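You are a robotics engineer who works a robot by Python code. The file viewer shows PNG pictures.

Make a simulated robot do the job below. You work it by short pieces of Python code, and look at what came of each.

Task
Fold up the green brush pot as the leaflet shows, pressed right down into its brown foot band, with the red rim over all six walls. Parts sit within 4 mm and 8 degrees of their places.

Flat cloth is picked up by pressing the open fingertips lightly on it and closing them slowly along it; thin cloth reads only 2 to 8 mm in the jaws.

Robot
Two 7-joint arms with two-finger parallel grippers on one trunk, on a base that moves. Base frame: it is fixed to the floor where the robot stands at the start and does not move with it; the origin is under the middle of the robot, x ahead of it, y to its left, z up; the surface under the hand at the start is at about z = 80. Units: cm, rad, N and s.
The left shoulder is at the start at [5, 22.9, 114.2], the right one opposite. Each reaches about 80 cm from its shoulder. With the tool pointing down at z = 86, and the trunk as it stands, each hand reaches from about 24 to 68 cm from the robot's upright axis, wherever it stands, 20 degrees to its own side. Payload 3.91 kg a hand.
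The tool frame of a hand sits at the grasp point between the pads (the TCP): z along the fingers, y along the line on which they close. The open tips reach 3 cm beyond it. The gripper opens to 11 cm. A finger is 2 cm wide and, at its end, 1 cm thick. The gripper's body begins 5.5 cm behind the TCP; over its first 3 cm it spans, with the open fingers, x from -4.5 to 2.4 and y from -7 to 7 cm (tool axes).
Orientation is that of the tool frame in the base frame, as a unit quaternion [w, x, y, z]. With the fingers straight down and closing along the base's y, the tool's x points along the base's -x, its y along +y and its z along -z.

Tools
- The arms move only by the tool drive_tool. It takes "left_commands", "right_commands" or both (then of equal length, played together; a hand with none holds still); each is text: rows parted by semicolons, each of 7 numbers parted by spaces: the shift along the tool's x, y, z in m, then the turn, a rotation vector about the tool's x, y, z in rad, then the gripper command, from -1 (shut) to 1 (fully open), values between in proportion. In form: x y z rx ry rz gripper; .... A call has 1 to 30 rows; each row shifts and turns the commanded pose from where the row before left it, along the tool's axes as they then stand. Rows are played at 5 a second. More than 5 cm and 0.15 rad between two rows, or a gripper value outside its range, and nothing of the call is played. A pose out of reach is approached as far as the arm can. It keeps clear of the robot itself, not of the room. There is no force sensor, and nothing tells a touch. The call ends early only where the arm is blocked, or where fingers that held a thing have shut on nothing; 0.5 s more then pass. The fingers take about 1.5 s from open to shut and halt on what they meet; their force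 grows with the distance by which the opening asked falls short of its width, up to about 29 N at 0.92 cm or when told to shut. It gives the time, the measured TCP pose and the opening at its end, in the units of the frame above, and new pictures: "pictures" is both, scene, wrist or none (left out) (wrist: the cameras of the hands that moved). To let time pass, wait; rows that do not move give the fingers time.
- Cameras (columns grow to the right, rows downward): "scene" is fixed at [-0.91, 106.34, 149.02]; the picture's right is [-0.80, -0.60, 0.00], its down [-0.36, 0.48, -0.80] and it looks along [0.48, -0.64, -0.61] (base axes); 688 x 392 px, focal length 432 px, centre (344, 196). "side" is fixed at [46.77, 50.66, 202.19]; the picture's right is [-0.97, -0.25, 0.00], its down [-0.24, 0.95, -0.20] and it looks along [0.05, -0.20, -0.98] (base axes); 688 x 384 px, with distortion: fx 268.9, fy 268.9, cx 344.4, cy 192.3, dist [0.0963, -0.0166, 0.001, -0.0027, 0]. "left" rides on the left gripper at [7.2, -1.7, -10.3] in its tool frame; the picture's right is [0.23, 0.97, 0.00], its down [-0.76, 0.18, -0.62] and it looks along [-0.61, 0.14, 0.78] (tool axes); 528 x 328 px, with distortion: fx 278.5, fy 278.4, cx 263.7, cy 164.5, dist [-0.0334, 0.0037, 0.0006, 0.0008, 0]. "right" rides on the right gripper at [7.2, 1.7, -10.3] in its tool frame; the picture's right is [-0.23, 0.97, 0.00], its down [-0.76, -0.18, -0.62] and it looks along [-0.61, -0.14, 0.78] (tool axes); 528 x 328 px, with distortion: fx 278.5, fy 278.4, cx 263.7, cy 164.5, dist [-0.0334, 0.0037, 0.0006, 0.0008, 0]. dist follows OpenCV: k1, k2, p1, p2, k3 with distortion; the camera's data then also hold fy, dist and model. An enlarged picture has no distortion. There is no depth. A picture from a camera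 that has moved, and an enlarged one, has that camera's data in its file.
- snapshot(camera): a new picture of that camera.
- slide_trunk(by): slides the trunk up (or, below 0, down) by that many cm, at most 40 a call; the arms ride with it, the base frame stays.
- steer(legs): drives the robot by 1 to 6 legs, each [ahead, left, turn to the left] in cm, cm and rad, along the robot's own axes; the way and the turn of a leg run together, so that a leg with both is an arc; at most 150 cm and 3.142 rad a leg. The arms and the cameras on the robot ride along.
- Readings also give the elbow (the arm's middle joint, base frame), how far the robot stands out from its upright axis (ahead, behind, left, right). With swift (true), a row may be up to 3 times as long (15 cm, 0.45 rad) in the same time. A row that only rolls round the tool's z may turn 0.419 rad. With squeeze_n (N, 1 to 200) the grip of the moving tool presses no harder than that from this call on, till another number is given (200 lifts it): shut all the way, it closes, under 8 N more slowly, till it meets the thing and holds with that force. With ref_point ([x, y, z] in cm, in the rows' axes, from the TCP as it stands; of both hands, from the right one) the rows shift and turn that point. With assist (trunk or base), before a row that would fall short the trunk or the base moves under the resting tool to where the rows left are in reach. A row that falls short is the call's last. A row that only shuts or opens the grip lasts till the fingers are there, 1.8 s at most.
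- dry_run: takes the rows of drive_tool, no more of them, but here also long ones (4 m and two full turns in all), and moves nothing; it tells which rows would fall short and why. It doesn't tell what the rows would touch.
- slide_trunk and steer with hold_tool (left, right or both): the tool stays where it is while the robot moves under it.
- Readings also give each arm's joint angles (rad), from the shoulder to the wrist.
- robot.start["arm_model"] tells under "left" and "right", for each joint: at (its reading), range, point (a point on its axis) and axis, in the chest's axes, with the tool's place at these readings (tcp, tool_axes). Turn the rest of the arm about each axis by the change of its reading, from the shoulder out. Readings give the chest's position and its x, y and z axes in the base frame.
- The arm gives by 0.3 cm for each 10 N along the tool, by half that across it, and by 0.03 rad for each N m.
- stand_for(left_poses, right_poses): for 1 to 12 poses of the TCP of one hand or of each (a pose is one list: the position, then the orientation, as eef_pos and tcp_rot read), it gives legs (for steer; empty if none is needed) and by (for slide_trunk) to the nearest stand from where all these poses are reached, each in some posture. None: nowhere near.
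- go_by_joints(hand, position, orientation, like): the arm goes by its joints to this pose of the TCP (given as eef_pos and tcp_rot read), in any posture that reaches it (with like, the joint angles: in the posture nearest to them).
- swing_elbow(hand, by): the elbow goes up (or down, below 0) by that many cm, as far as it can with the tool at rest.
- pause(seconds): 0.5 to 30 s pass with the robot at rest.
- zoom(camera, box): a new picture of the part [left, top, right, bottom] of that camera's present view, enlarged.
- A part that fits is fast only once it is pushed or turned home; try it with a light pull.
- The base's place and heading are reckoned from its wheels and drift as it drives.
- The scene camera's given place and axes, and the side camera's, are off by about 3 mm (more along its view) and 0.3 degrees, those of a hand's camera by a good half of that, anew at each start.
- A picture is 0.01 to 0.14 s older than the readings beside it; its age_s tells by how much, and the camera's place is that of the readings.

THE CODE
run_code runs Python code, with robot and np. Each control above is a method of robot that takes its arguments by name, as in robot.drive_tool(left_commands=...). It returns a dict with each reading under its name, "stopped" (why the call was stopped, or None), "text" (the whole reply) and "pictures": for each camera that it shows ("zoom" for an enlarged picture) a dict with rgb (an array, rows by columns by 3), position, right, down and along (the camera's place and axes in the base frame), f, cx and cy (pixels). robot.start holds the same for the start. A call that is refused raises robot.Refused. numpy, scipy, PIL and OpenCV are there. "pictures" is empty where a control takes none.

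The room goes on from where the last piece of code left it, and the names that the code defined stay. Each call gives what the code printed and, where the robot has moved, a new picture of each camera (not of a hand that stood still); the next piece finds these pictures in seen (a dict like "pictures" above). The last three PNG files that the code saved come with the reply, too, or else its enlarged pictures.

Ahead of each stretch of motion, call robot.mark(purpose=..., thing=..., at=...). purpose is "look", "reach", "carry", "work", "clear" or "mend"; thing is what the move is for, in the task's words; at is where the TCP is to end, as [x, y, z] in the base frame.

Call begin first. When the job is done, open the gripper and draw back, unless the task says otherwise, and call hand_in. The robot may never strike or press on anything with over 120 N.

Request:
begin()

```text
The code runs in /workdir/runs/start0.
clock: 0.0
left_eef_pos: [30.69, 38.83, 108.75]
left_tcp_rot: [0.0, 0.0, 1.0, 0.0]
left_opening: 11.01
left_joint angles: [0.276, 1.759, 0.106, 2.126, 1.936, -1.792, 0.579]
left_elbow: [5.24, 53.48, 120.32]
right_eef_pos: [41.51, 2.88, 106.1]
right_tcp_rot: [0.0, 0.0, 1.0, -0.001]
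right_opening: 11.02
right_joint angles: [1.958, 0.169, -1.682, 1.566, -1.189, 1.531, -1.773]
right_elbow: [33.81, -26.2, 125.69]
trunk travel left (down, up): [-36.2, 14.1]
robot x, y, heading: [-0.04, -0.17, 0.001]
stands out: [46.1, 29.5, 60.1, 31.7]
chest position: [0.12, 0.1, 114.06]
chest axes: [[1.0, 0.0, 0.0], [0.0, 1.0, 0.0], [0.0, 0.0, 1.0]]
at 0 s; pictures: scene, right, left, side
```

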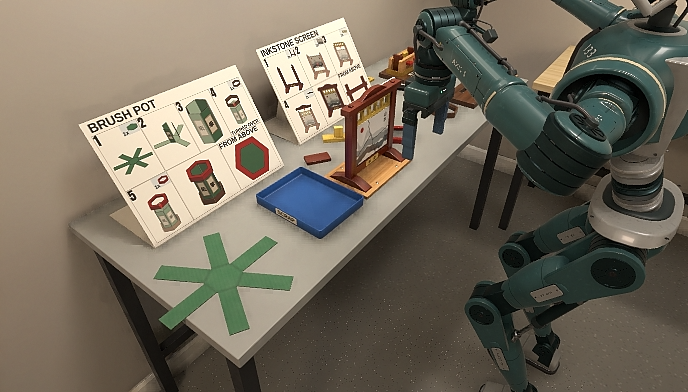

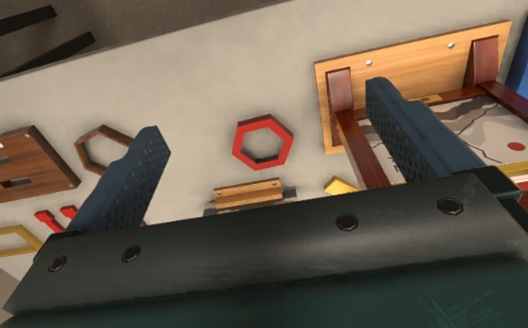

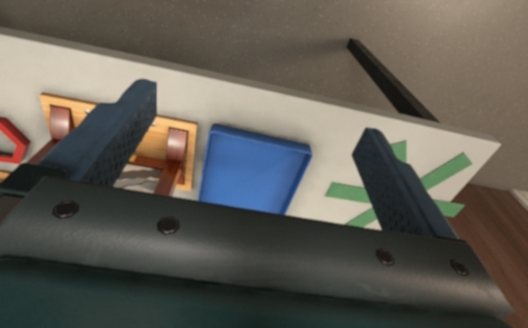

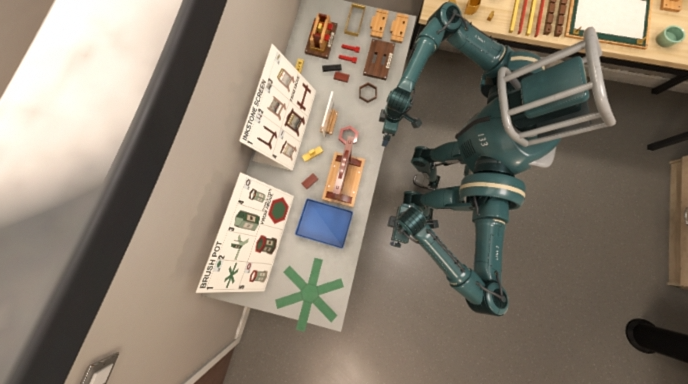

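```python
from PIL import Image
print(robot.start.keys())
print(robot.start['text'])
def save(p,name):
    Image.fromarray(p['rgb']).save(name)
z=robot.zoom(camera='scene',box=[70,55,300,255]); p=z['pictures']['zoom']; save(p,'a.png'); print(p['rgb'].shape, {k:v for k,v in p.items() if k!='rgb'})
z=robot.zoom(camera='scene',box=[140,220,310,345]); save(z['pictures']['zoom'],'b.png')
z=robot.zoom(camera='side',box=[190,160,310,300]); save(z['pictures']['zoom'],'c.png')
print(robot.start['arm_model'])
```

```text
dict_keys(['stopped', 'text', 'clock', 'left_eef_pos', 'left_tcp_rot', 'left_opening', 'left_joint angles', 'left_elbow', 'right_eef_pos', 'right_tcp_rot', 'right_opening', 'right_joint angles', 'right_elbow', 'trunk travel left (down, up)', 'robot x, y, heading', 'stands out', 'chest position', 'chest axes', 'pictures', 'arm_model'])
clock: 0.0
left_eef_pos: [30.69, 38.83, 108.75]
left_tcp_rot: [0.0, 0.0, 1.0, 0.0]
left_opening: 11.01
left_joint angles: [0.276, 1.759, 0.106, 2.126, 1.936, -1.792, 0.579]
left_elbow: [5.24, 53.48, 120.32]
right_eef_pos: [41.51, 2.88, 106.1]
right_tcp_rot: [0.0, 0.0, 1.0, -0.001]
right_opening: 11.02
right_joint angles: [1.958, 0.169, -1.682, 1.566, -1.189, 1.531, -1.773]
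right_elbow: [33.81, -26.2, 125.69]
trunk travel left (down, up): [-36.2, 14.1]
robot x, y, heading: [-0.04, -0.17, 0.001]
stands out: [46.1, 29.5, 60.1, 31.7]
chest position: [0.12, 0.1, 114.06]
chest axes: [[1.0, 0.0, 0.0], [0.0, 1.0, 0.0], [0.0, 0.0, 1.0]]
(392, 688, 3) {'position': array([ -0.91, 106.34, 149.02]), 'right': array([-0.799 , -0.6013,  0.    ]), 'down': array([-0.3646,  0.4845, -0.7952]), 'along': array([ 0.4781, -0.6354, -0.6064]), 'f': 847.1, 'cx': 655.6, 'cy': 276.4, 'age_s': 0.036}
{'left': {'at': [0.27594, 1.75912, 0.10559, 2.12511, 1.93592, -1.79315, 0.57893], 'range': [[-1.15192, 2.96706], [-0.40143, 2.56563], [-2.56563, 2.56563], [0.03491, 2.51327], [-2.86234, 2.86234], [-2.00713, 2.00713], [-3.00197, 3.00197]], 'point': [[5.0, 16.46, 0.0], [5.0, 22.9, 0.0], [4.53, 32.04, 1.67], [5.28, 53.31, 6.32], [14.0, 49.84, 9.14], [30.66, 38.95, 13.63], [30.66, 38.95, 8.13]], 'axis': [[0.0, -1.0, 0.0], [0.9622, 0.0, 0.2724], [0.051, -0.9823, -0.1801], [0.3676, 0.1861, -0.9112], [-0.8164, 0.5338, -0.2203], [-0.5473, -0.837, 0.0001], [0.0002, 0.0, 1.0]], 'slides': [False, False, False, False, False, False, False], 'tcp': [30.66, 38.95, -5.37], 'tool_axes': [[-1.0, 0.0001, 0.0002], [0.0001, 1.0, 0.0], [-0.0002, 0.0, -1.0]]}, 'right': {'at': [1.95774, 0.1686, -1.6832, 1.56608, -1.18927, 1.53153, -1.77343], 'range': [[-1.15192, 2.96706], [-0.40143, 2.56563], [-2.56563, 2.56563], [0.03491, 2.51327], [-2.86234, 2.86234], [-2.00713, 2.00713], [-3.00197, 3.00197]], 'point': [[5.0, -16.46, 0.0], [5.0, -22.9, 0.0], [13.49, -24.46, 3.46], [33.7, -26.14, 11.45], [37.45, -17.09, 11.82], [41.55, 2.87, 11.02], [41.55, 2.87, 5.52]], 'axis': [[0.0, -1.0, 0.0], [0.3773, 0.0, -0.9261], [0.913, -0.1679, 0.3719], [-0.3575, 0.1106, 0.9274], [0.2011, 0.9788, -0.0392], [-0.9795, 0.2013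, 0.0], [0.0, 0.0, -1.0]], 'slides': [False, False, False, False, False, False, False], 'tcp': [41.55, 2.87, -7.98], 'tool_axes': [[-1.0, 0.0, 0.0], [0.0, 1.0, 0.0], [0.0, 0.0, -1.0]]}}
at 0 s; pictures: a.png, b.png, c.png
```

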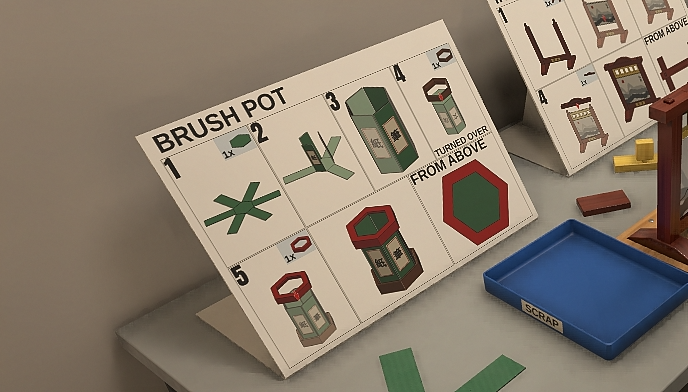

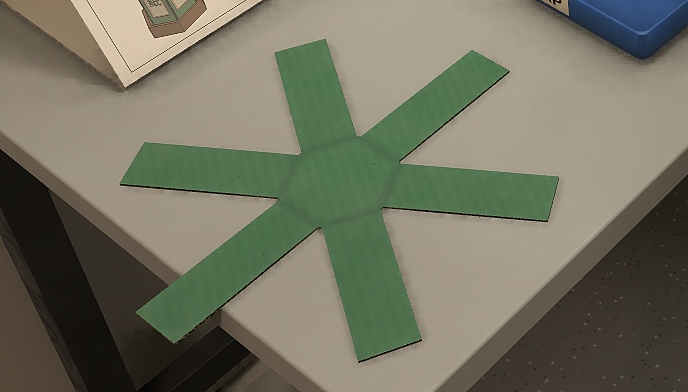

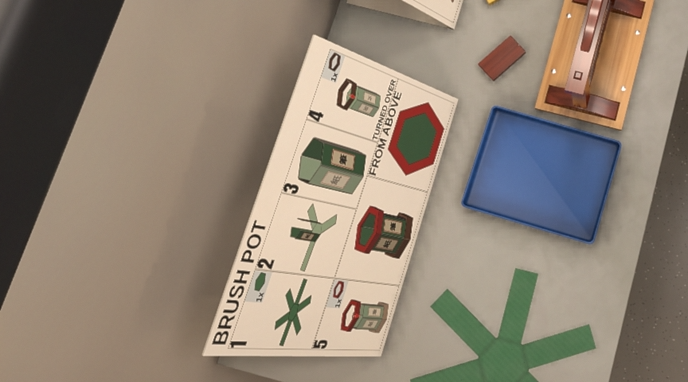

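```python
z=robot.zoom(camera='scene',box=[85,100,200,180]); save(z['pictures']['zoom'],'a.png')
z=robot.zoom(camera='scene',box=[165,70,265,155]); save(z['pictures']['zoom'],'b.png')
z=robot.zoom(camera='scene',box=[125,150,240,240]); save(z['pictures']['zoom'],'c.png')
```

```text
at 0 s; pictures: a.png, b.png, c.png
```

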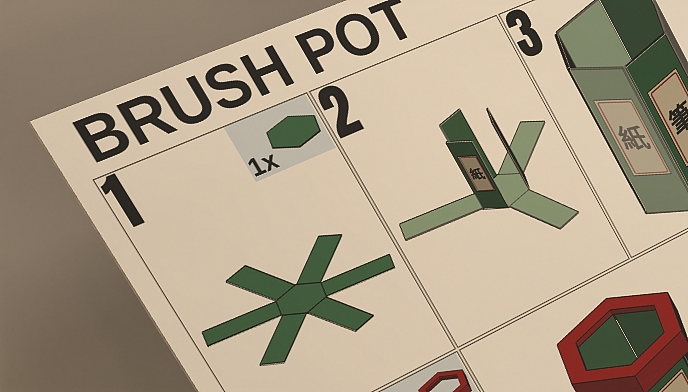

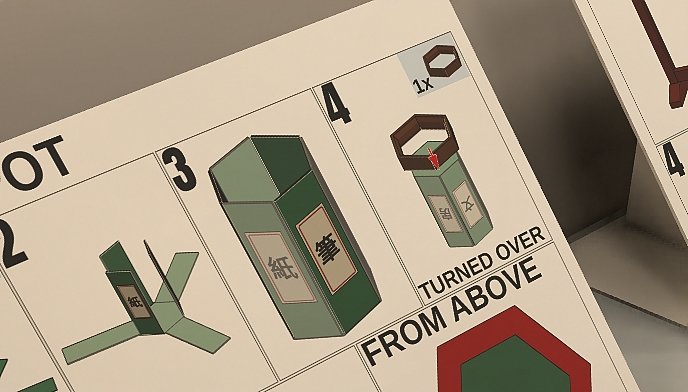

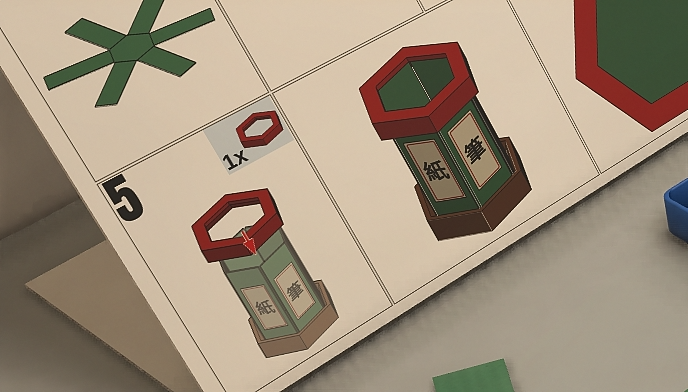

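```python
z=robot.zoom(camera='side',box=[300,60,420,160]); save(z['pictures']['zoom'],'a.png')
z=robot.zoom(camera='side',box=[260,250,370,340]); save(z['pictures']['zoom'],'b.png')
z=robot.zoom(camera='right',box=[60,90,320,220]); save(z['pictures']['zoom'],'c.png')
```

```text
at 0 s; pictures: a.png, b.png, c.png
```

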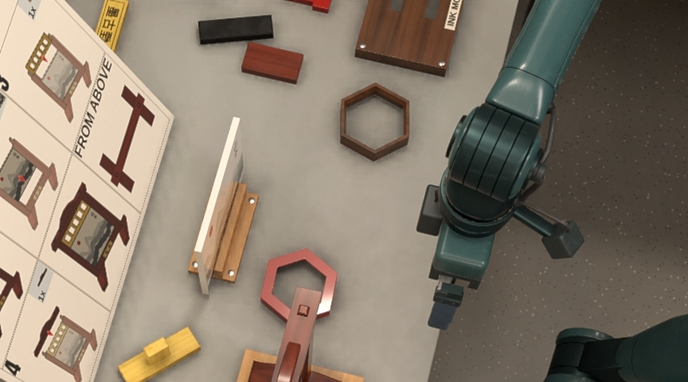

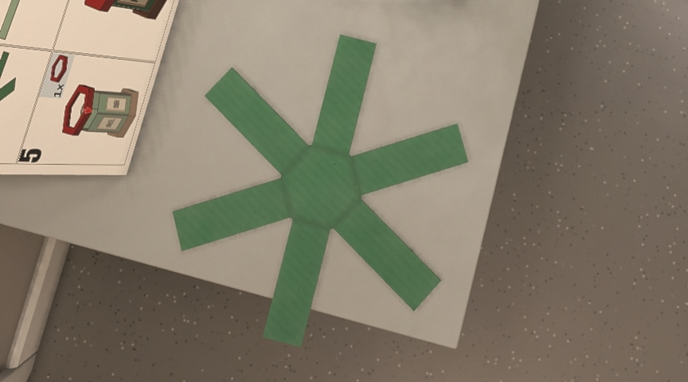

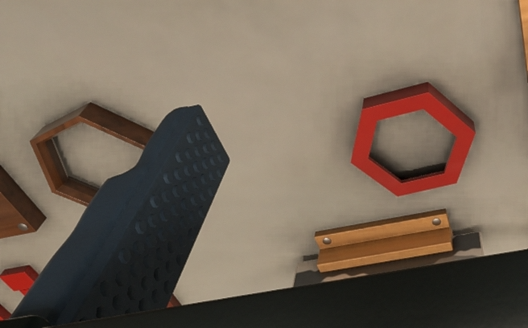

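```python
import cv2
from scipy.spatial.transform import Rotation as Rot
def ray(p,u,v):
    f=p['f']; fy=p.get('fy',f)
    if p.get('dist') is not None:
        K=np.array([[f,0,p['cx']],[0,fy,p['cy']],[0,0,1.]])
        x,y=cv2.undistortPoints(np.array([[[u,v]]],float),K,np.array(p['dist'],float))[0,0]
    else:
        x,y=(u-p['cx'])/f,(v-p['cy'])/fy
    d=p['along']+x*p['right']+y*p['down']
    return np.array(p['position'],float),d/np.linalg.norm(d)
def onz(p,u,v,z):
    o,d=ray(p,u,v); return o+d*(z-o[2])/d[2]
def proj(p,X):
    X=np.atleast_2d(X).astype(float)-p['position']
    c=np.stack([X@p['right'],X@p['down'],X@p['along']],1)
    f=p['f']; fy=p.get('fy',f)
    K=np.array([[f,0,p['cx']],[0,fy,p['cy']],[0,0,1.]])
    d=np.array(p['dist'],float) if p.get('dist') is not None else np.zeros(5)
    return cv2.projectPoints(c.reshape(-1,1,3),np.zeros(3),np.zeros(3),K,d)[0].reshape(-1,2)
def tri(obs):
    A=np.zeros((3,3));b=np.zeros(3);R=[]
    for p,u,v in obs:
        o,d=ray(p,u,v);M=np.eye(3)-np.outer(d,d);A+=M;b+=M@o;R.append((o,M))
    X=np.linalg.solve(A,b)
    return X,[float(np.linalg.norm(M@(X-o))) for o,M in R]
def zoom(cam,box,name=None):
    p=robot.zoom(camera=cam,box=[int(round(b)) for b in box])['pictures']['zoom']
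    if name: save(p,name)
    return p
np.set_printoptions(precision=2,suppress=True)
sA=zoom('scene',[140,220,310,345],'a.png')
sB=zoom('side',[260,250,370,340],'b.png')
def corners(p):
    im=p['rgb'].astype(int)
    m=((im[...,1]-im[...,0])>15).astype(np.uint8)
    cs,_=cv2.findContours(m,cv2.RETR_EXTERNAL,cv2.CHAIN_APPROX_NONE)
    c=max(cs,key=cv2.contourArea)
    return cv2.approxPolyDP(c,4,True).reshape(-1,2)
cA=corners(sA);cB=corners(sB)
print(cA,cB)
for u,v in cA: print(onz(sA,u,v,80.2))
print()
for u,v in cB: print(onz(sB,u,v,80.2))
```

```text
[[507  70]
 [471  50]
 [357 137]
 [325  40]
 [276  52]
 [299 155]
 [144 143]
 [122 183]
 [279 198]
 [137 313]
 [174 342]
 [318 226]
 [358 359]
 [419 339]
 [379 210]
 [383 206]
 [548 216]
 [555 176]
 [398 161]] [[341  35]
 [310 146]
 [234  70]
 [206  94]
 [282 177]
 [174 212]
 [183 249]
 [293 218]
 [264 336]
 [297 345]
 [331 227]
 [412 308]
 [439 280]
 [359 196]
 [466 161]
 [456 125]
 [348 155]
 [374  44]]
[55.1  57.56 80.2 ]
[58.76 57.62 80.2 ]
[58.72 68.71 80.2 ]
[68.34 63.44 80.2 ]
[70.22 66.51 80.2 ]
[60.59 72.23 80.2 ]
[70.05 77.94 80.2 ]
[68.05 81.01 80.2 ]
[58.59 75.53 80.2 ]
[58.13 86.61 80.2 ]
[54.56 86.51 80.2 ]
[54.66 75.53 80.2 ]
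[44.88 80.71 80.2 ]
[43.04 77.58 80.2 ]
[52.52 72.24 80.2 ]
[52.57 71.85 80.2 ]
[43.31 65.95 80.2 ]
[45.29 63.1  80.2 ]
[54.76 68.53 80.2 ]

[58.33 57.81 80.2 ]
[58.4  68.81 80.2 ]
[67.74 63.74 80.2 ]
[69.76 66.65 80.2 ]
[60.25 72.28 80.2 ]
[69.53 78.02 80.2 ]
[67.67 81.04 80.2 ]
[58.15 75.65 80.2 ]
[57.86 86.57 80.2 ]
[54.59 86.54 80.2 ]
[54.34 75.53 80.2 ]
[44.82 80.63 80.2 ]
[42.95 77.56 80.2 ]
[52.48 72.1  80.2 ]
[43.17 66.33 80.2 ]
[44.98 63.3  80.2 ]
[54.55 68.69 80.2 ]
[54.89 57.83 80.2 ]
at 0 s; pictures: a.png, b.png
```

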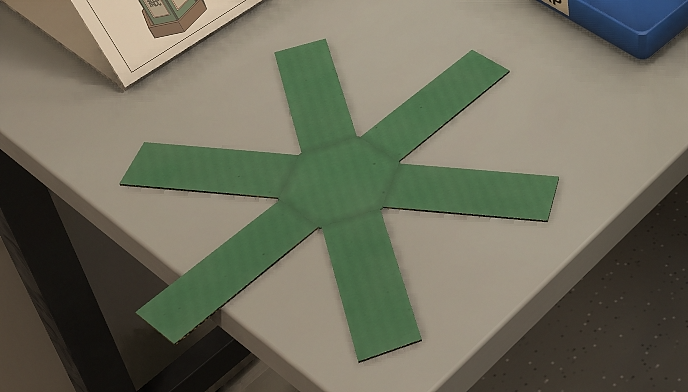

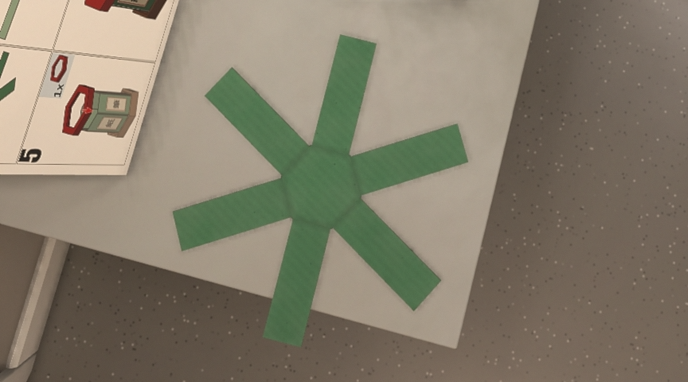

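```python
def ortho(p,x0,x1,y0,y1,z,s=10,grid=5):
    # picture: up = +x, left = +y
    xs=np.arange(x1,x0,-1/s); ys=np.arange(y1,y0,-1/s)
    Y,X=np.meshgrid(ys,xs)
    P=np.stack([X.ravel(),Y.ravel(),np.full(X.size,z)],1)
    uv=proj(p,P).reshape(len(xs),len(ys),2).astype(np.float32)
    im=cv2.remap(p['rgb'],uv[...,0],uv[...,1],cv2.INTER_CUBIC)
    if grid:
        for x in np.arange(np.ceil(x0/grid)*grid,x1,grid):
            r=int(round((x1-x)*s)); ov=im.copy(); cv2.line(ov,(0,r),(im.shape[1],r),(0,255,255),1); im=cv2.addWeighted(ov,.3,im,.7,0); cv2.putText(im,'%g'%x,(0,r),0,.4,(255,255,0),1)
        for y in np.arange(np.ceil(y0/grid)*grid,y1,grid):
            c=int(round((y1-y)*s)); ov=im.copy(); cv2.line(ov,(c,0),(c,im.shape[0]),(0,255,255),1); im=cv2.addWeighted(ov,.3,im,.7,0); cv2.putText(im,'%g'%y,(c,10),0,.4,(255,255,0),1)
    return im
pS=zoom('side',[200,0,440,345])
pS1=zoom('side',[290,50,420,190]); pS2=zoom('side',[240,190,380,345])
im=ortho(pS,30,100,-55,95,80,s=9,grid=10); Image.fromarray(im).save('a.png')
bS=zoom('side',[348,78,388,106],'b.png')
rS=zoom('side',[328,121,368,149],'c.png')
print(bS['f'],bS['rgb'].shape)
```

```text
3783.3 (382, 688, 3)
at 0 s; pictures: a.png, b.png, c.png
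```

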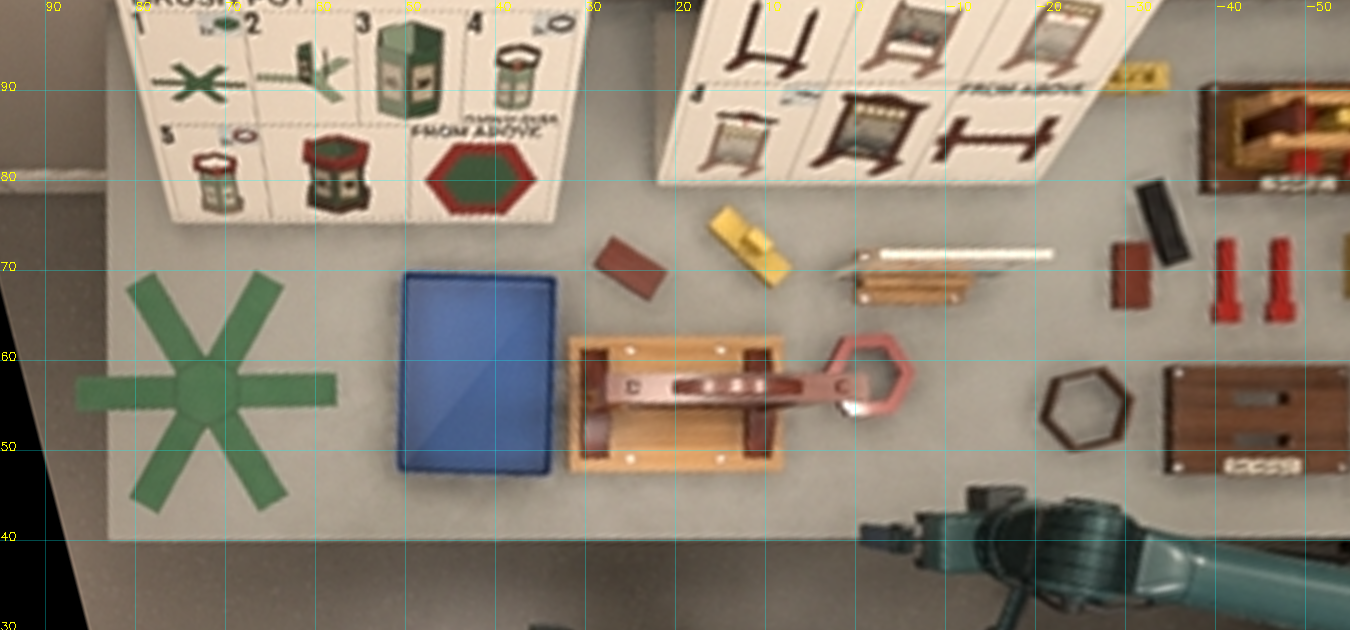

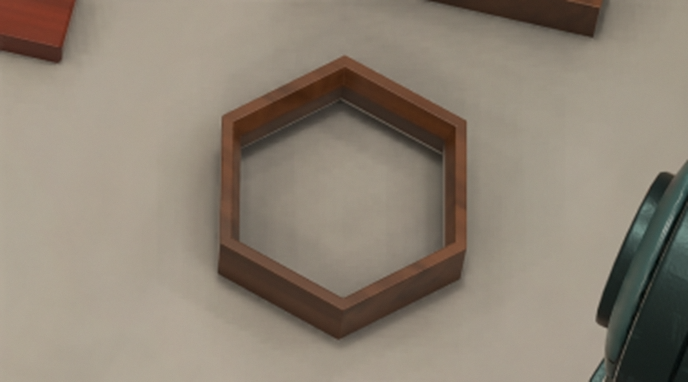

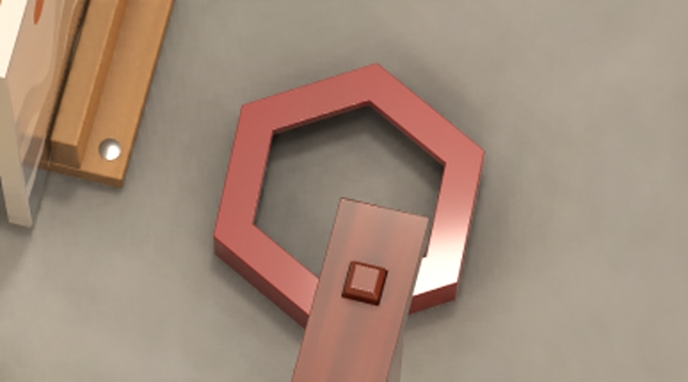

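```python
rR=zoom('right',[215,108,311,176],'a.png')
bR=zoom('right',[65,118,161,182],'b.png')
sc=zoom('scene',[320,40,490,200],'c.png')
print({k:v for k,v in rR.items() if k!='rgb'})
```

```text
{'position': array([ 34.31,   4.59, 116.52]), 'right': array([0.23, 0.97, 0.  ]), 'down': array([ 0.76, -0.18,  0.62]), 'along': array([ 0.61, -0.14, -0.78]), 'f': 1340.8, 'cx': 267.6, 'cy': 272.8, 'age_s': 0.041}
at 0 s; pictures: a.png, b.png, c.png
```

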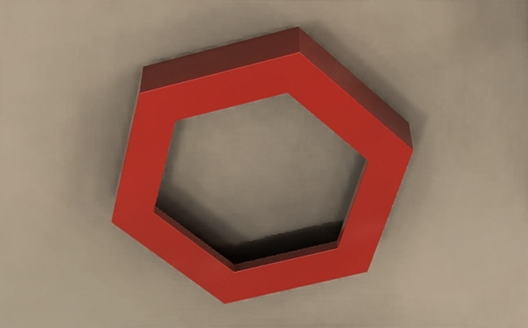

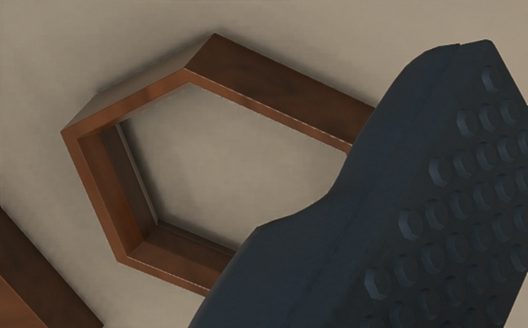

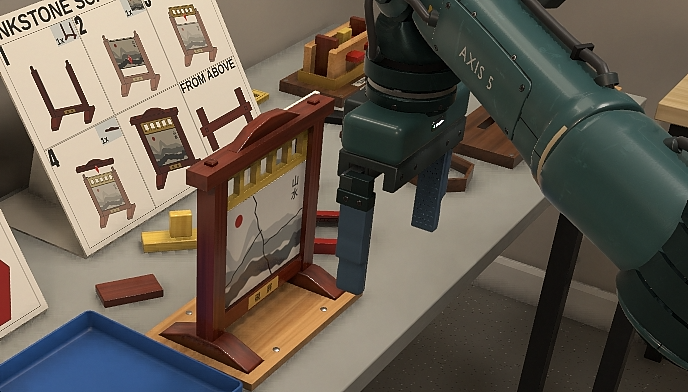

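```python
from scipy.optimize import least_squares
def hexv(cx,cy,ap,th,z):
    a=th+np.arange(6)*np.pi/3; R=ap/np.cos(np.pi/6)
    return np.stack([cx+R*np.cos(a),cy+R*np.sin(a),np.full(6,z)],1)
def near(p,V,pts):
    uv=proj(p,V); r=[]
    for q in pts:
        d=uv-np.array(q); r+=list(d[np.argmin((d**2).sum(1))]/p['f']*np.linalg.norm(V.mean(0)-p['position']))
    return r
def fb(x):
    cx,cy,th,ao,ai,z0,h,dx,dy=x
    r=near(bS,hexv(cx+dx,cy+dy,ao,th,z0+h),[(345,55),(467,121),(466,250),(343,311),(220,241),(222,116)])
    r+=near(bS,hexv(cx+dx,cy+dy,ai,th,z0+h),[(345,69),(455,128),(454,243),(343,298),(233,237),(234,122)])
    r+=near(bS,hexv(cx+dx,cy+dy,ao,th,z0),[(341,338),(218,272),(461,279)])
    r+=near(bR,hexv(cx,cy,ao,th,z0+h),[(184,68),(61,132),(117,260)])
    r+=near(bR,hexv(cx,cy,ai,th,z0+h),[(189,82),(77,138),(127,255)])
    r+=near(bR,hexv(cx,cy,ao,th,z0),[(215,33),(97,94)])
    return r+[dx*.1,dy*.1]
s=least_squares(fb,[54.5,-24.5,.75,4.2,3.8,80,2.4,0,0]); print(s.x,np.degrees(s.x[2]),np.abs(s.fun).max())
def fr(x):
    cx,cy,th,ao,ai,z0,h,dx,dy=x
    r=near(rS,hexv(cx+dx,cy+dy,ao,th,z0+h),[(377,63),(485,152),(457,283),(214,236),(242,105)])
    r+=near(rS,hexv(cx+dx,cy+dy,ai,th,z0+h),[(369,100),(445,163),(273,130),(254,224)])
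    r+=near(rS,hexv(cx+dx,cy+dy,ao,th,z0),[(214,254),(455,299)])
    r+=near(rR,hexv(cx,cy,ao,th,z0+h),[(301,52),(413,151),(368,271),(224,303),(111,221),(140,92)])
    r+=near(rR,hexv(cx,cy,ai,th,z0+h),[(288,93),(367,160),(338,246),(235,271),(154,209),(177,121)])
    r+=near(rR,hexv(cx,cy,ao,th,z0),[(299,27),(143,66),(409,123)])
    return r+[dx*.1,dy*.1]
s2=least_squares(fr,[58,-1,.52,4.3,3,80,1.8,0,0]); print(s2.x,np.degrees(s2.x[2]),np.abs(s2.fun).max())
# star tips
pairs=[((507,70),(374,44)),((471,50),(341,35)),((325,40),(234,70)),((276,52),(206,94)),((144,143),(174,212)),((122,183),(183,249)),((137,313),(264,336)),((358,359),(412,308)),((419,339),(439,280)),((548,216),(466,161)),((555,176),(456,125))]
for a,b in pairs: print(tri([(sA,*a),(sB,*b)]))
def up(p,box,k,name,gain=1):
    l,t,r,b=box
    im=cv2.resize(p['rgb'][t:b,l:r],None,fx=k,fy=k,interpolation=cv2.INTER_CUBIC)
    Image.fromarray(np.clip(im*float(gain),0,255).astype(np.uint8)).save(name)
up(bR,(40,20,280,300),3,'a.png',1.8)
up(bS,(200,40,490,350),3,'b.png',1.6)
up(rR,(130,160,390,310),3,'c.png',2.5)
```

```text
[ 54.02 -25.23   0.75   4.28   3.87  80.32   1.94   0.26   0.46] 42.86069575883309 0.1100098022366148
[57.96 -1.2   0.57  4.3   3.05 80.07  1.53  0.12  0.39] 32.85829032108207 0.06325471945365535
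(array([54.86, 57.8 , 80.52]), [0.01648078253557446, 0.016480782535575597])
(array([58.35, 57.85, 80.6 ]), [0.08311761306751188, 0.08311761306751292])
(array([67.69, 63.75, 80.78]), [0.0846586911084618, 0.08465869110845849])
(array([69.75, 66.67, 80.57]), [0.09449066028490553, 0.09449066028488898])
(array([69.53, 78.03, 80.6 ]), [0.12069071765486221, 0.1206907176548472])
(array([67.68, 81.05, 80.48]), [0.09641583344392136, 0.09641583344395006])
(array([57.9 , 86.59, 80.38]), [0.09465898499439447, 0.0946589849944073])
(array([44.85, 80.67, 80.19]), [0.04675659682407956, 0.04675659682410069])
(array([42.98, 77.57, 80.24]), [0.03608473640346627, 0.036084736403458245])
(array([43.13, 66.23, 80.58]), [0.08018375427918184, 0.08018375427918752])
(array([45.02, 63.29, 80.55]), [0.048049233982458826, 0.048049233982451346])
at 0 s; pictures: a.png, b.png, c.png
```

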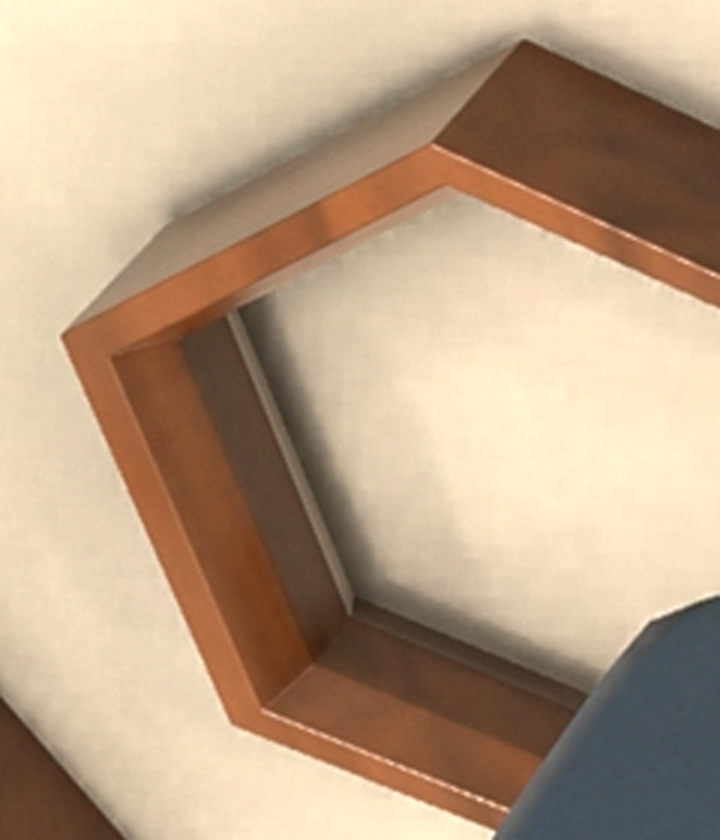

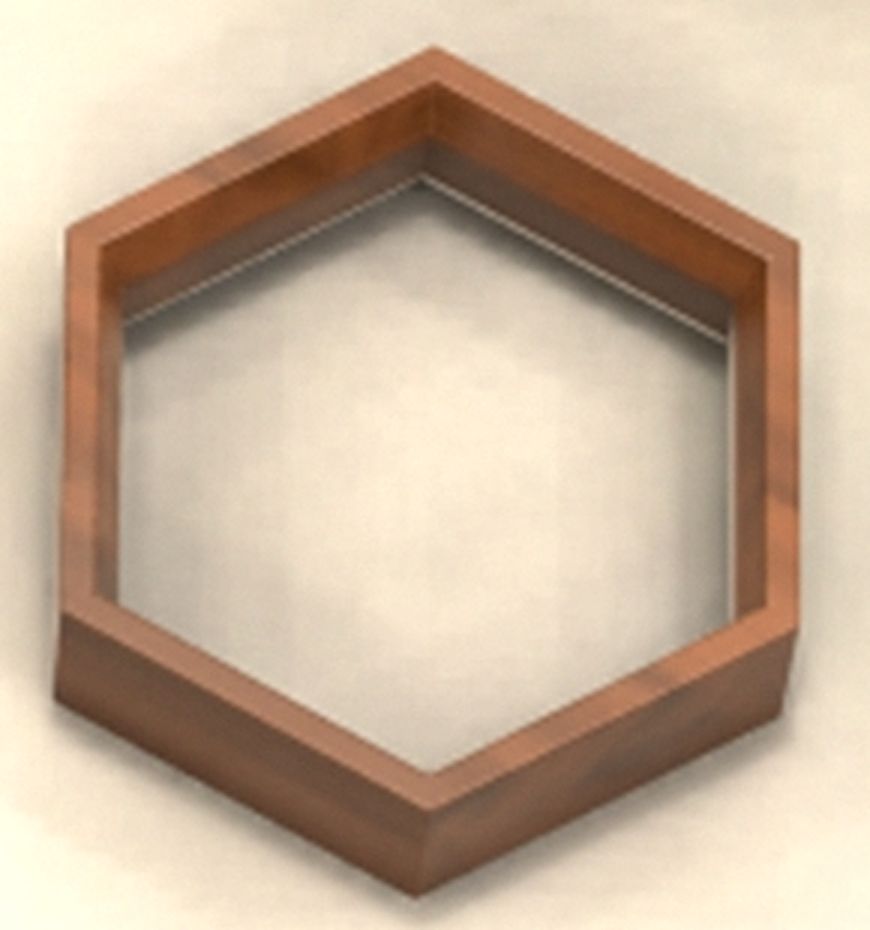

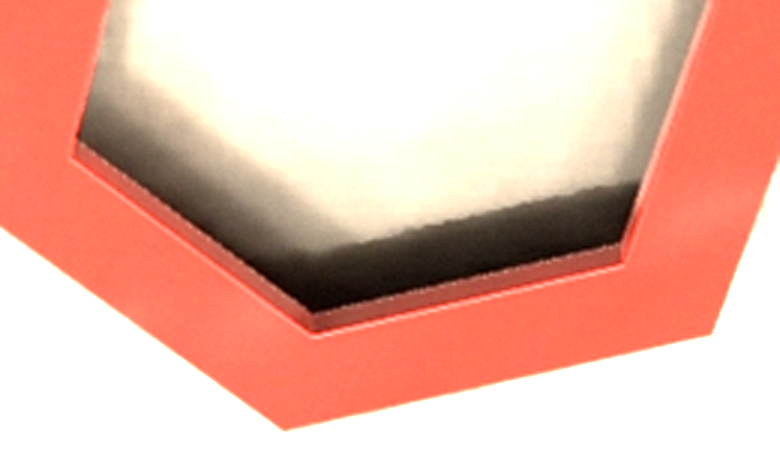

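```python
gA=zoom('scene',[385,60,475,170]); gB=zoom('side',[365,85,435,145])
def draw(p,polys,name=None,k=2,col=(255,255,0),gain=1.0):
    im=cv2.resize(p['rgb'],None,fx=k,fy=k,interpolation=cv2.INTER_CUBIC)
    im=np.clip(im*float(gain),0,255).astype(np.uint8)
    for P in polys:
        uv=(proj(p,np.array(P,float))+.5)*k-.5
        if len(uv)==1: cv2.circle(im,tuple(int(a) for a in np.round(uv[0])),3,col,1)
        else: cv2.polylines(im,[np.round(uv*16).astype(np.int32)],True,col,1,cv2.LINE_AA,4)
    if name: Image.fromarray(im).save(name)
    return im
def q2R(q): return Rot.from_quat([q[1],q[2],q[3],q[0]]).as_matrix()
def R2q(R):
    q=Rot.from_matrix(R).as_quat(); return [float(q[3]),float(q[0]),float(q[1]),float(q[2])]
st=robot.start
def pose(h,r=None):
    r=r or st
    return np.array(r[h+'_eef_pos'],float),q2R(r[h+'_tcp_rot'])
def rect(x0,x1,y0,y1,z): return np.array([[x0,y0,z],[x1,y0,z],[x1,y1,z],[x0,y1,z]],float)
def gp(h):
    P,R=pose(h)
    return [P+r@R.T for r in (rect(-4.5,2.4,-7,7,-5.5),rect(-4.5,2.4,-7,7,-8.5),rect(-1,1,5.5,6.5,3),rect(-1,1,-5.5,-6.5,3))]
draw(gA,gp('left'),'a.png',gain=1.8); draw(gB,gp('right'),'b.png',gain=1.5)
# screen top beam pegs
scS=zoom('side',[318,125,378,210],'c.png')
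```

```text
at 0 s; pictures: a.png, b.png, c.png
```

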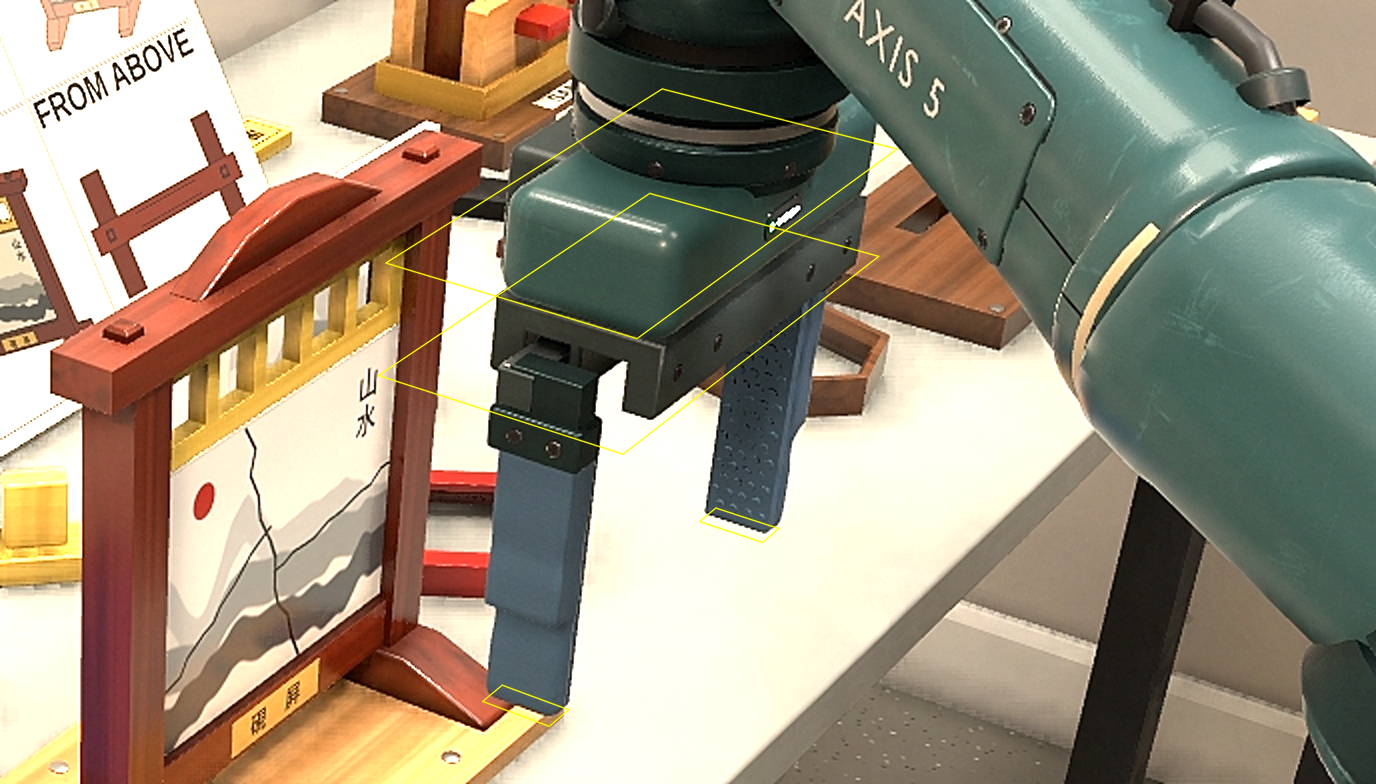

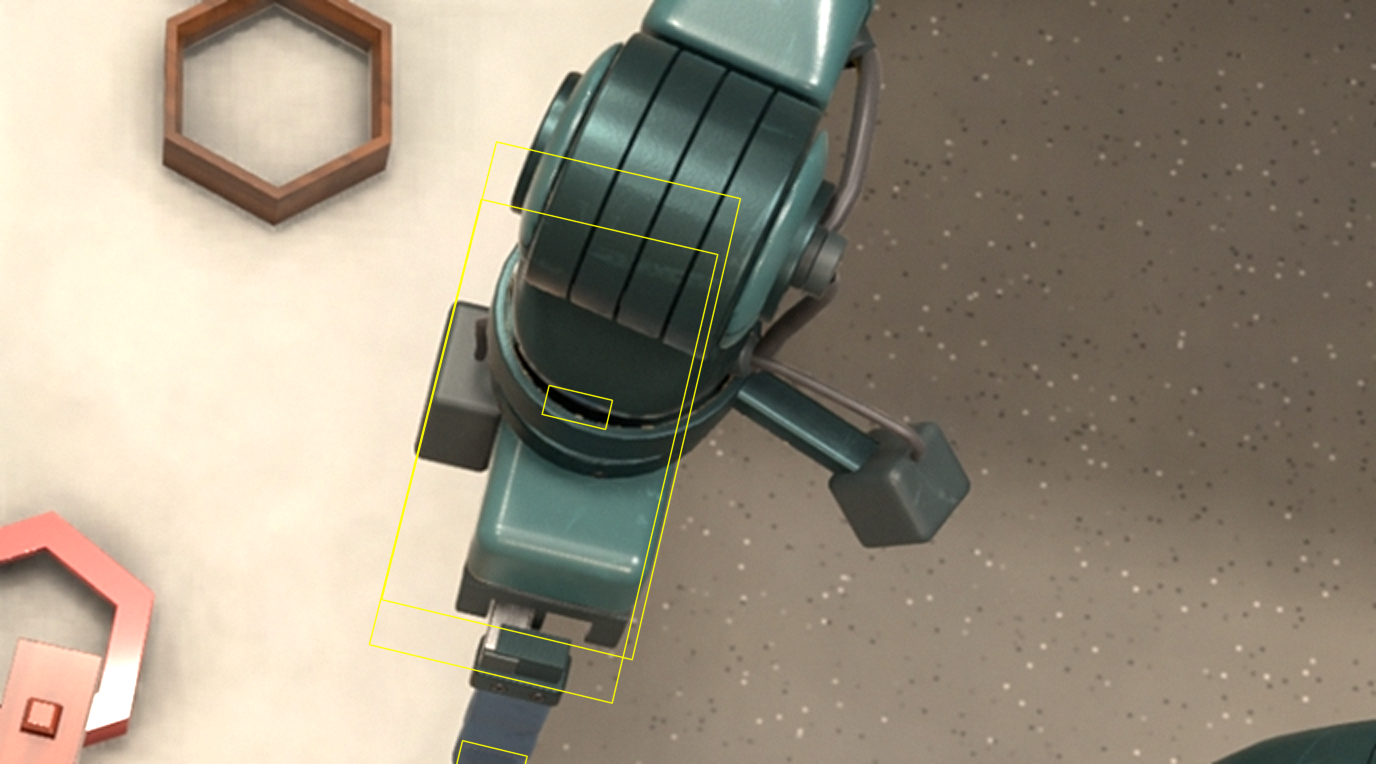

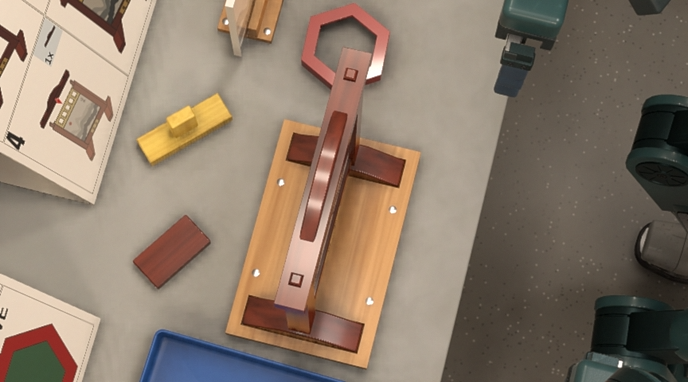

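```python
print(tri([(gA,61,164),(scS,296,279)]),tri([(gA,210.5,75),(scS,351,74)]))
print('body corner',onz(gA,324.5,209,114.25)-pose('left')[0], onz(gA,246,183,114.25)-pose('left')[0])
AM=robot.start['arm_model']
def fk(h,q,chest=(0,0,114.1)):
    m=AM[h]; R=np.eye(3); t=np.zeros(3); pts=[]
    for i in range(7):
        a=np.array(m['axis'][i]); p=np.array(m['point'][i])
        pts.append(R@p+t)
        Ri=Rot.from_rotvec(a/np.linalg.norm(a)*(q[i]-m['at'][i])).as_matrix()
        t=R@(p-Ri@p)+t; R=R@Ri
    return R@np.array(m['tcp'])+t+chest, R@np.array(m['tool_axes']).T, np.array(pts)+chest
def ik(h,P,R,q0,chest,w=0.02):
    lo,hi=np.array(AM[h]['range']).T; q0=np.clip(q0,lo+.02,hi-.02)
    def f(q):
        p,r,_=fk(h,q,chest)
        return np.r_[p-P,20*Rot.from_matrix(r@R.T).as_rotvec(),w*(q-q0)]
    s=least_squares(f,q0,bounds=(lo+.01,hi-.01))
    return s.x,np.linalg.norm(s.fun[:6])
def Rz(d): return Rot.from_euler('z',d,degrees=True).as_matrix()
DOWN=np.array([[-1,0,0],[0,1,0],[0,0,-1.]])
def Rdown(yaw): return Rz(yaw)@DOWN   # closing direction = 90+yaw
def g_of(w): return float(np.clip(w/11*2-1,-1,1))
def rows_from(P,R,seq):
    out=[]
    for P2,R2,w in seq:
        d=R.T@(np.array(P2,float)-P)/100; rv=Rot.from_matrix(R.T@R2).as_rotvec()
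        out.append(' '.join('%.5f'%v for v in np.r_[d,rv,g_of(w)])); P,R=np.array(P2,float),R2
    return out
def seg(P,R,w,P2,R2,w2,step=4.0,rstep=0.13,n=None,ease=False):
    P=np.array(P,float);P2=np.array(P2,float)
    rv=Rot.from_matrix(R.T@R2).as_rotvec()
    n=n or int(max(1,np.ceil(np.linalg.norm(P2-P)/step),np.ceil(np.linalg.norm(rv)/rstep)))
    o=[]
    for i in range(1,n+1):
        s=i/n
        if ease: s=0.5*s+0.5*(3*s*s-2*s**3)
        o.append((P+(P2-P)*s,R@Rot.from_rotvec(rv*s).as_matrix(),w+(w2-w)*s))
    return o
def show(r):
    global st
    st=r; print(r['text'])
def Rside(az,pitch,ysign):
    # fingers point along azimuth az, pitched down; closing line in the vertical plane
    a,p=np.radians([az,pitch]); z=np.array([np.cos(a)*np.cos(p),np.sin(a)*np.cos(p),-np.sin(p)])
    y=np.array([np.cos(a)*np.sin(p),np.sin(a)*np.sin(p),np.cos(p)])*ysign
    return np.stack([np.cross(y,z),y,z],1)
qL=np.array(st['left_joint angles']); qR=np.array(st['right_joint angles'])
for ch in [(10,60,114.1),(10,60,108),(10,65,110)]:
    print('chest',ch)
    for az in (-90,-65):
        for ys in (1,-1):
            q,e=ik('left',np.array([56.3,87,80.4]),Rside(az,0,ys),qL,np.array(ch)); print(az,ys,q,round(e,2),fk('left',q,ch)[2][3])
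    for P,yaw in (((54,70,83.3),30),((54,70,105),30),((58,-1.2,83.3),-27)):
        q,e=ik('right',np.array(P),Rdown(yaw),qR,np.array(ch)); print(P,q,round(e,2),fk('right',q,ch)[2][3])
```

```text
(array([ 54.84,  29.72, 103.69]), [0.04882205356843224, 0.04882205356841969]) (array([ 54.82,  11.01, 103.72]), [0.09743969831696128, 0.0974396983169544])
body corner [-2.04  5.01  5.5 ] [2.45 4.88 5.5 ]
chest (10, 60, 114.1)
-90 1 [ 0.36  0.24  0.42  1.13  1.57 -1.98 -2.99] 5.32 [27.15 91.1  86.72]
-90 -1 [ 0.48  0.5  -0.14  0.76  2.02 -1.83 -0.3 ] 0.0 [29.39 97.41 90.71]
-65 1 [ 0.42  0.97 -0.98  1.24 -0.05  1.04 -0.68] 0.0 [ 23.7  107.59  97.38]
-65 -1 [ 0.1   0.51  0.03  1.24  2.13 -1.32 -0.18] 0.0 [19.69 97.98 87.35]
(54, 70, 83.3) [ 1.54 -0.13 -1.93  1.21 -1.47  1.22 -2.33] 0.0 [ 45.45  42.99 112.34]
(54, 70, 105) [ 1.88 -0.08 -1.66  1.24 -1.24  1.57 -2.36] 0.0 [ 44.31  41.55 123.39]
(58, -1.2, 83.3) [ 1.24  1.07 -1.44  0.75 -1.57  1.34 -2.99] 0.48 [ 30.79  10.84 108.97]
chest (10, 60, 108)
-90 1 [ 0.4   0.28  0.39  1.17  1.67 -2.   -2.99] 2.06 [28.28 92.14 81.48]
-90 -1 [ 0.41  0.57 -0.12  1.05  2.13 -1.75 -0.09] 0.0 [27.27 99.54 84.82]
-65 1 [ 0.21  0.12  0.57  1.47  1.57 -1.72 -2.99] 0.24 [23.17 87.7  78.42]
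-65 -1 [ 0.06  0.58  0.05  1.46  2.15 -1.24 -0.01] 0.0 [18.57 99.96 82.29]
(54, 70, 83.3) [ 1.64 -0.1  -1.86  1.28 -1.41  1.31 -2.32] 0.0 [ 45.62  42.09 109.66]
(54, 70, 105) [ 1.97 -0.1  -1.59  1.14 -1.18  1.68 -2.4 ] 0.0 [ 43.21  42.24 119.95]
(58, -1.2, 83.3) [ 1.4   1.11 -1.5   0.79 -1.57  1.46 -2.99] 0.04 [ 30.34  10.19 105.55]
chest (10, 65, 110)
-90 1 [ 0.37  0.16  0.39  1.24  1.57 -1.96 -2.99] 2.43 [27.72 93.51 82.22]
-90 -1 [ 0.38  0.5  -0.17  1.11  2.1  -1.65 -0.11] 0.0 [ 26.84 102.58  85.32]
-65 1 [ 0.43  1.02 -0.97  1.5  -0.05  0.82 -0.64] 0.0 [ 23.34 113.45  94.44]
-65 -1 [ 0.05  0.5  -0.02  1.5   2.09 -1.15 -0.03] 0.0 [ 18.35 102.82  82.96]
(54, 70, 83.3) [ 1.63  0.05 -1.9   1.44 -1.46  1.26 -2.31] 0.0 [ 46.04  42.42 111.22]
(54, 70, 105) [ 1.95  0.07 -1.61  1.36 -1.2   1.64 -2.37] 0.0 [ 43.94  41.81 121.29]
(58, -1.2, 83.3) [ 1.38  1.12 -1.55  0.72 -1.57  1.35 -2.99] 2.72 [ 30.07  15.08 107.15]
at 0 s; pictures: none, as the robot has not moved
```

```python
def drive(h,seq,start=None,pictures=None,**kw):
    P,R=start or pose(h)
    rows=rows_from(P,R,seq)
    assert len(rows)<=30,len(rows)
    a={h+'_commands':'; '.join(rows)}
    if pictures: a['pictures']=pictures
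    r=robot.drive_tool(**a,**kw); show(r)
    P2,R2=pose(h); print('err',P2-seq[-1][0],np.degrees(Rot.from_matrix(R2@seq[-1][1].T).as_rotvec()))
    return r
P,R=pose('right')
robot.mark(purpose='reach',thing='brown foot band',at=[54.1,-25.2,83.6])
r=drive('right',seg(P,R,11,[54.1,-25.2,88.5],Rdown(-17.1),11,n=11,ease=True))
```

```text
clock: 2.6
left_eef_pos: [30.69, 38.82, 108.75]
left_tcp_rot: [0.0, 0.0, 1.0, 0.0]
left_opening: 11.01
left_joint angles: [0.276, 1.759, 0.105, 2.126, 1.936, -1.792, 0.579]
left_elbow: [5.24, 53.48, 120.32]
right_eef_pos: [54.26, -24.92, 88.42]
right_tcp_rot: [-0.003, 0.148, 0.989, 0.0]
right_opening: 11.02
right_joint angles: [1.642, 0.688, -1.906, 1.368, -1.449, 1.302, -2.192]
right_elbow: [30.0, -41.21, 115.11]
right joints allow a turn about the tool's z of: [5.236, -0.698]
trunk travel left (down, up): [-36.2, 14.1]
robot x, y, heading: [-0.04, -0.17, 0.001]
stands out: [59.1, 29.5, 60.1, 48.2]
chest position: [0.13, 0.1, 114.07]
chest axes: [[1.0, 0.0, -0.0001], [0.0, 1.0, 0.0], [0.0001, 0.0, 1.0]]
err [ 0.16  0.28 -0.08] [0.05 0.34 0.08]
at 3 s; pictures: scene, right, side
```

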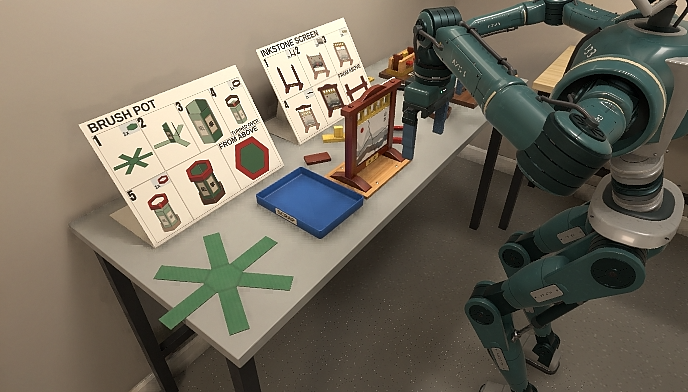

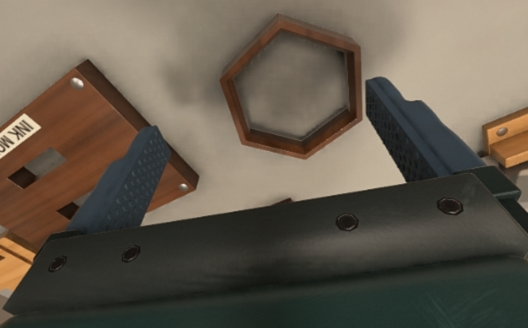

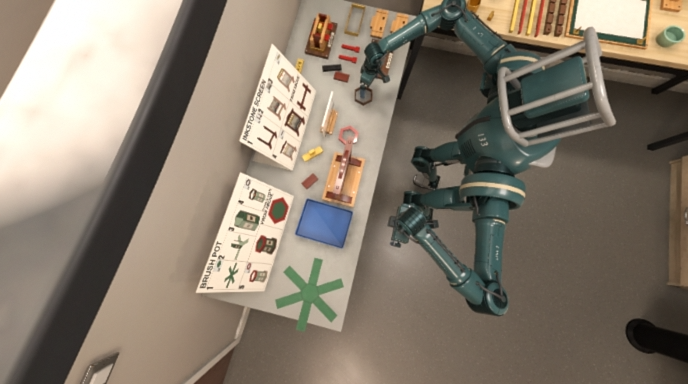

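```python
bR2=zoom('right',[170,5,420,165])
draw(bR2,[hexv(54.02,-25.23,4.28,.748,82.26),hexv(54.02,-25.23,3.87,.748,82.26)],'a.png',gain=1.8)
draw(bR2,[],'b.png',gain=2.2)
print({k:(v.tolist() if hasattr(v,'tolist') else v) for k,v in bR2.items() if k!='rgb'})
```

```text
{'position': [47.74, -21.25, 98.62], 'right': [0.5032, 0.8642, 0.0007], 'down': [0.6781, -0.3954, 0.6194], 'along': [0.5356, -0.3112, -0.785], 'f': 559.2, 'cx': 199.5, 'cy': 327.2, 'age_s': 0.034}
at 3 s; pictures: a.png, b.png
```

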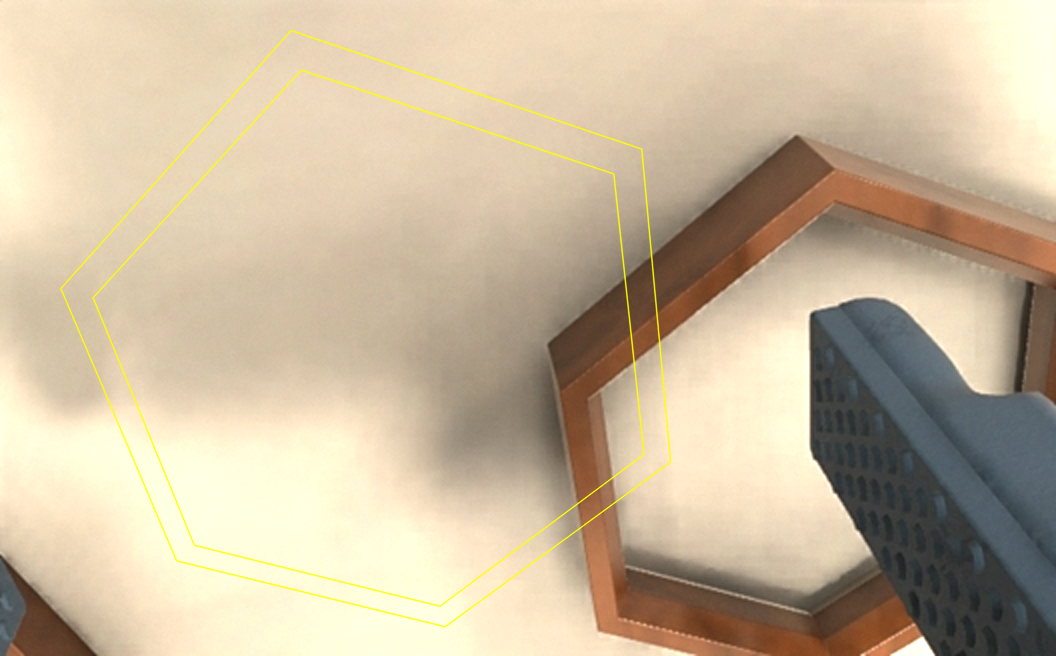

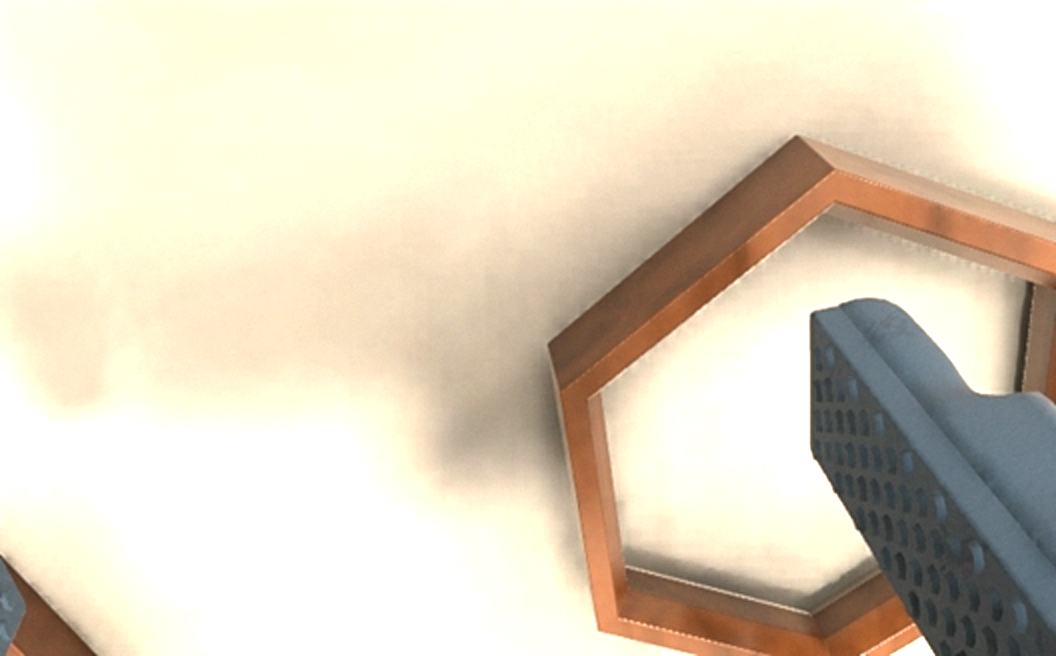

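```python
s1=robot.snapshot(camera='right'); print(s1['text']); save(s1['pictures']['right'],'a.png')
bS2=zoom('side',[300,60,420,160],'b.png')
bR3=zoom('right',[270,20,490,190]); draw(bR3,[],'c.png',gain=1.6)
```

```text
taken
at 3 s; pictures: a.png, b.png, c.png
```

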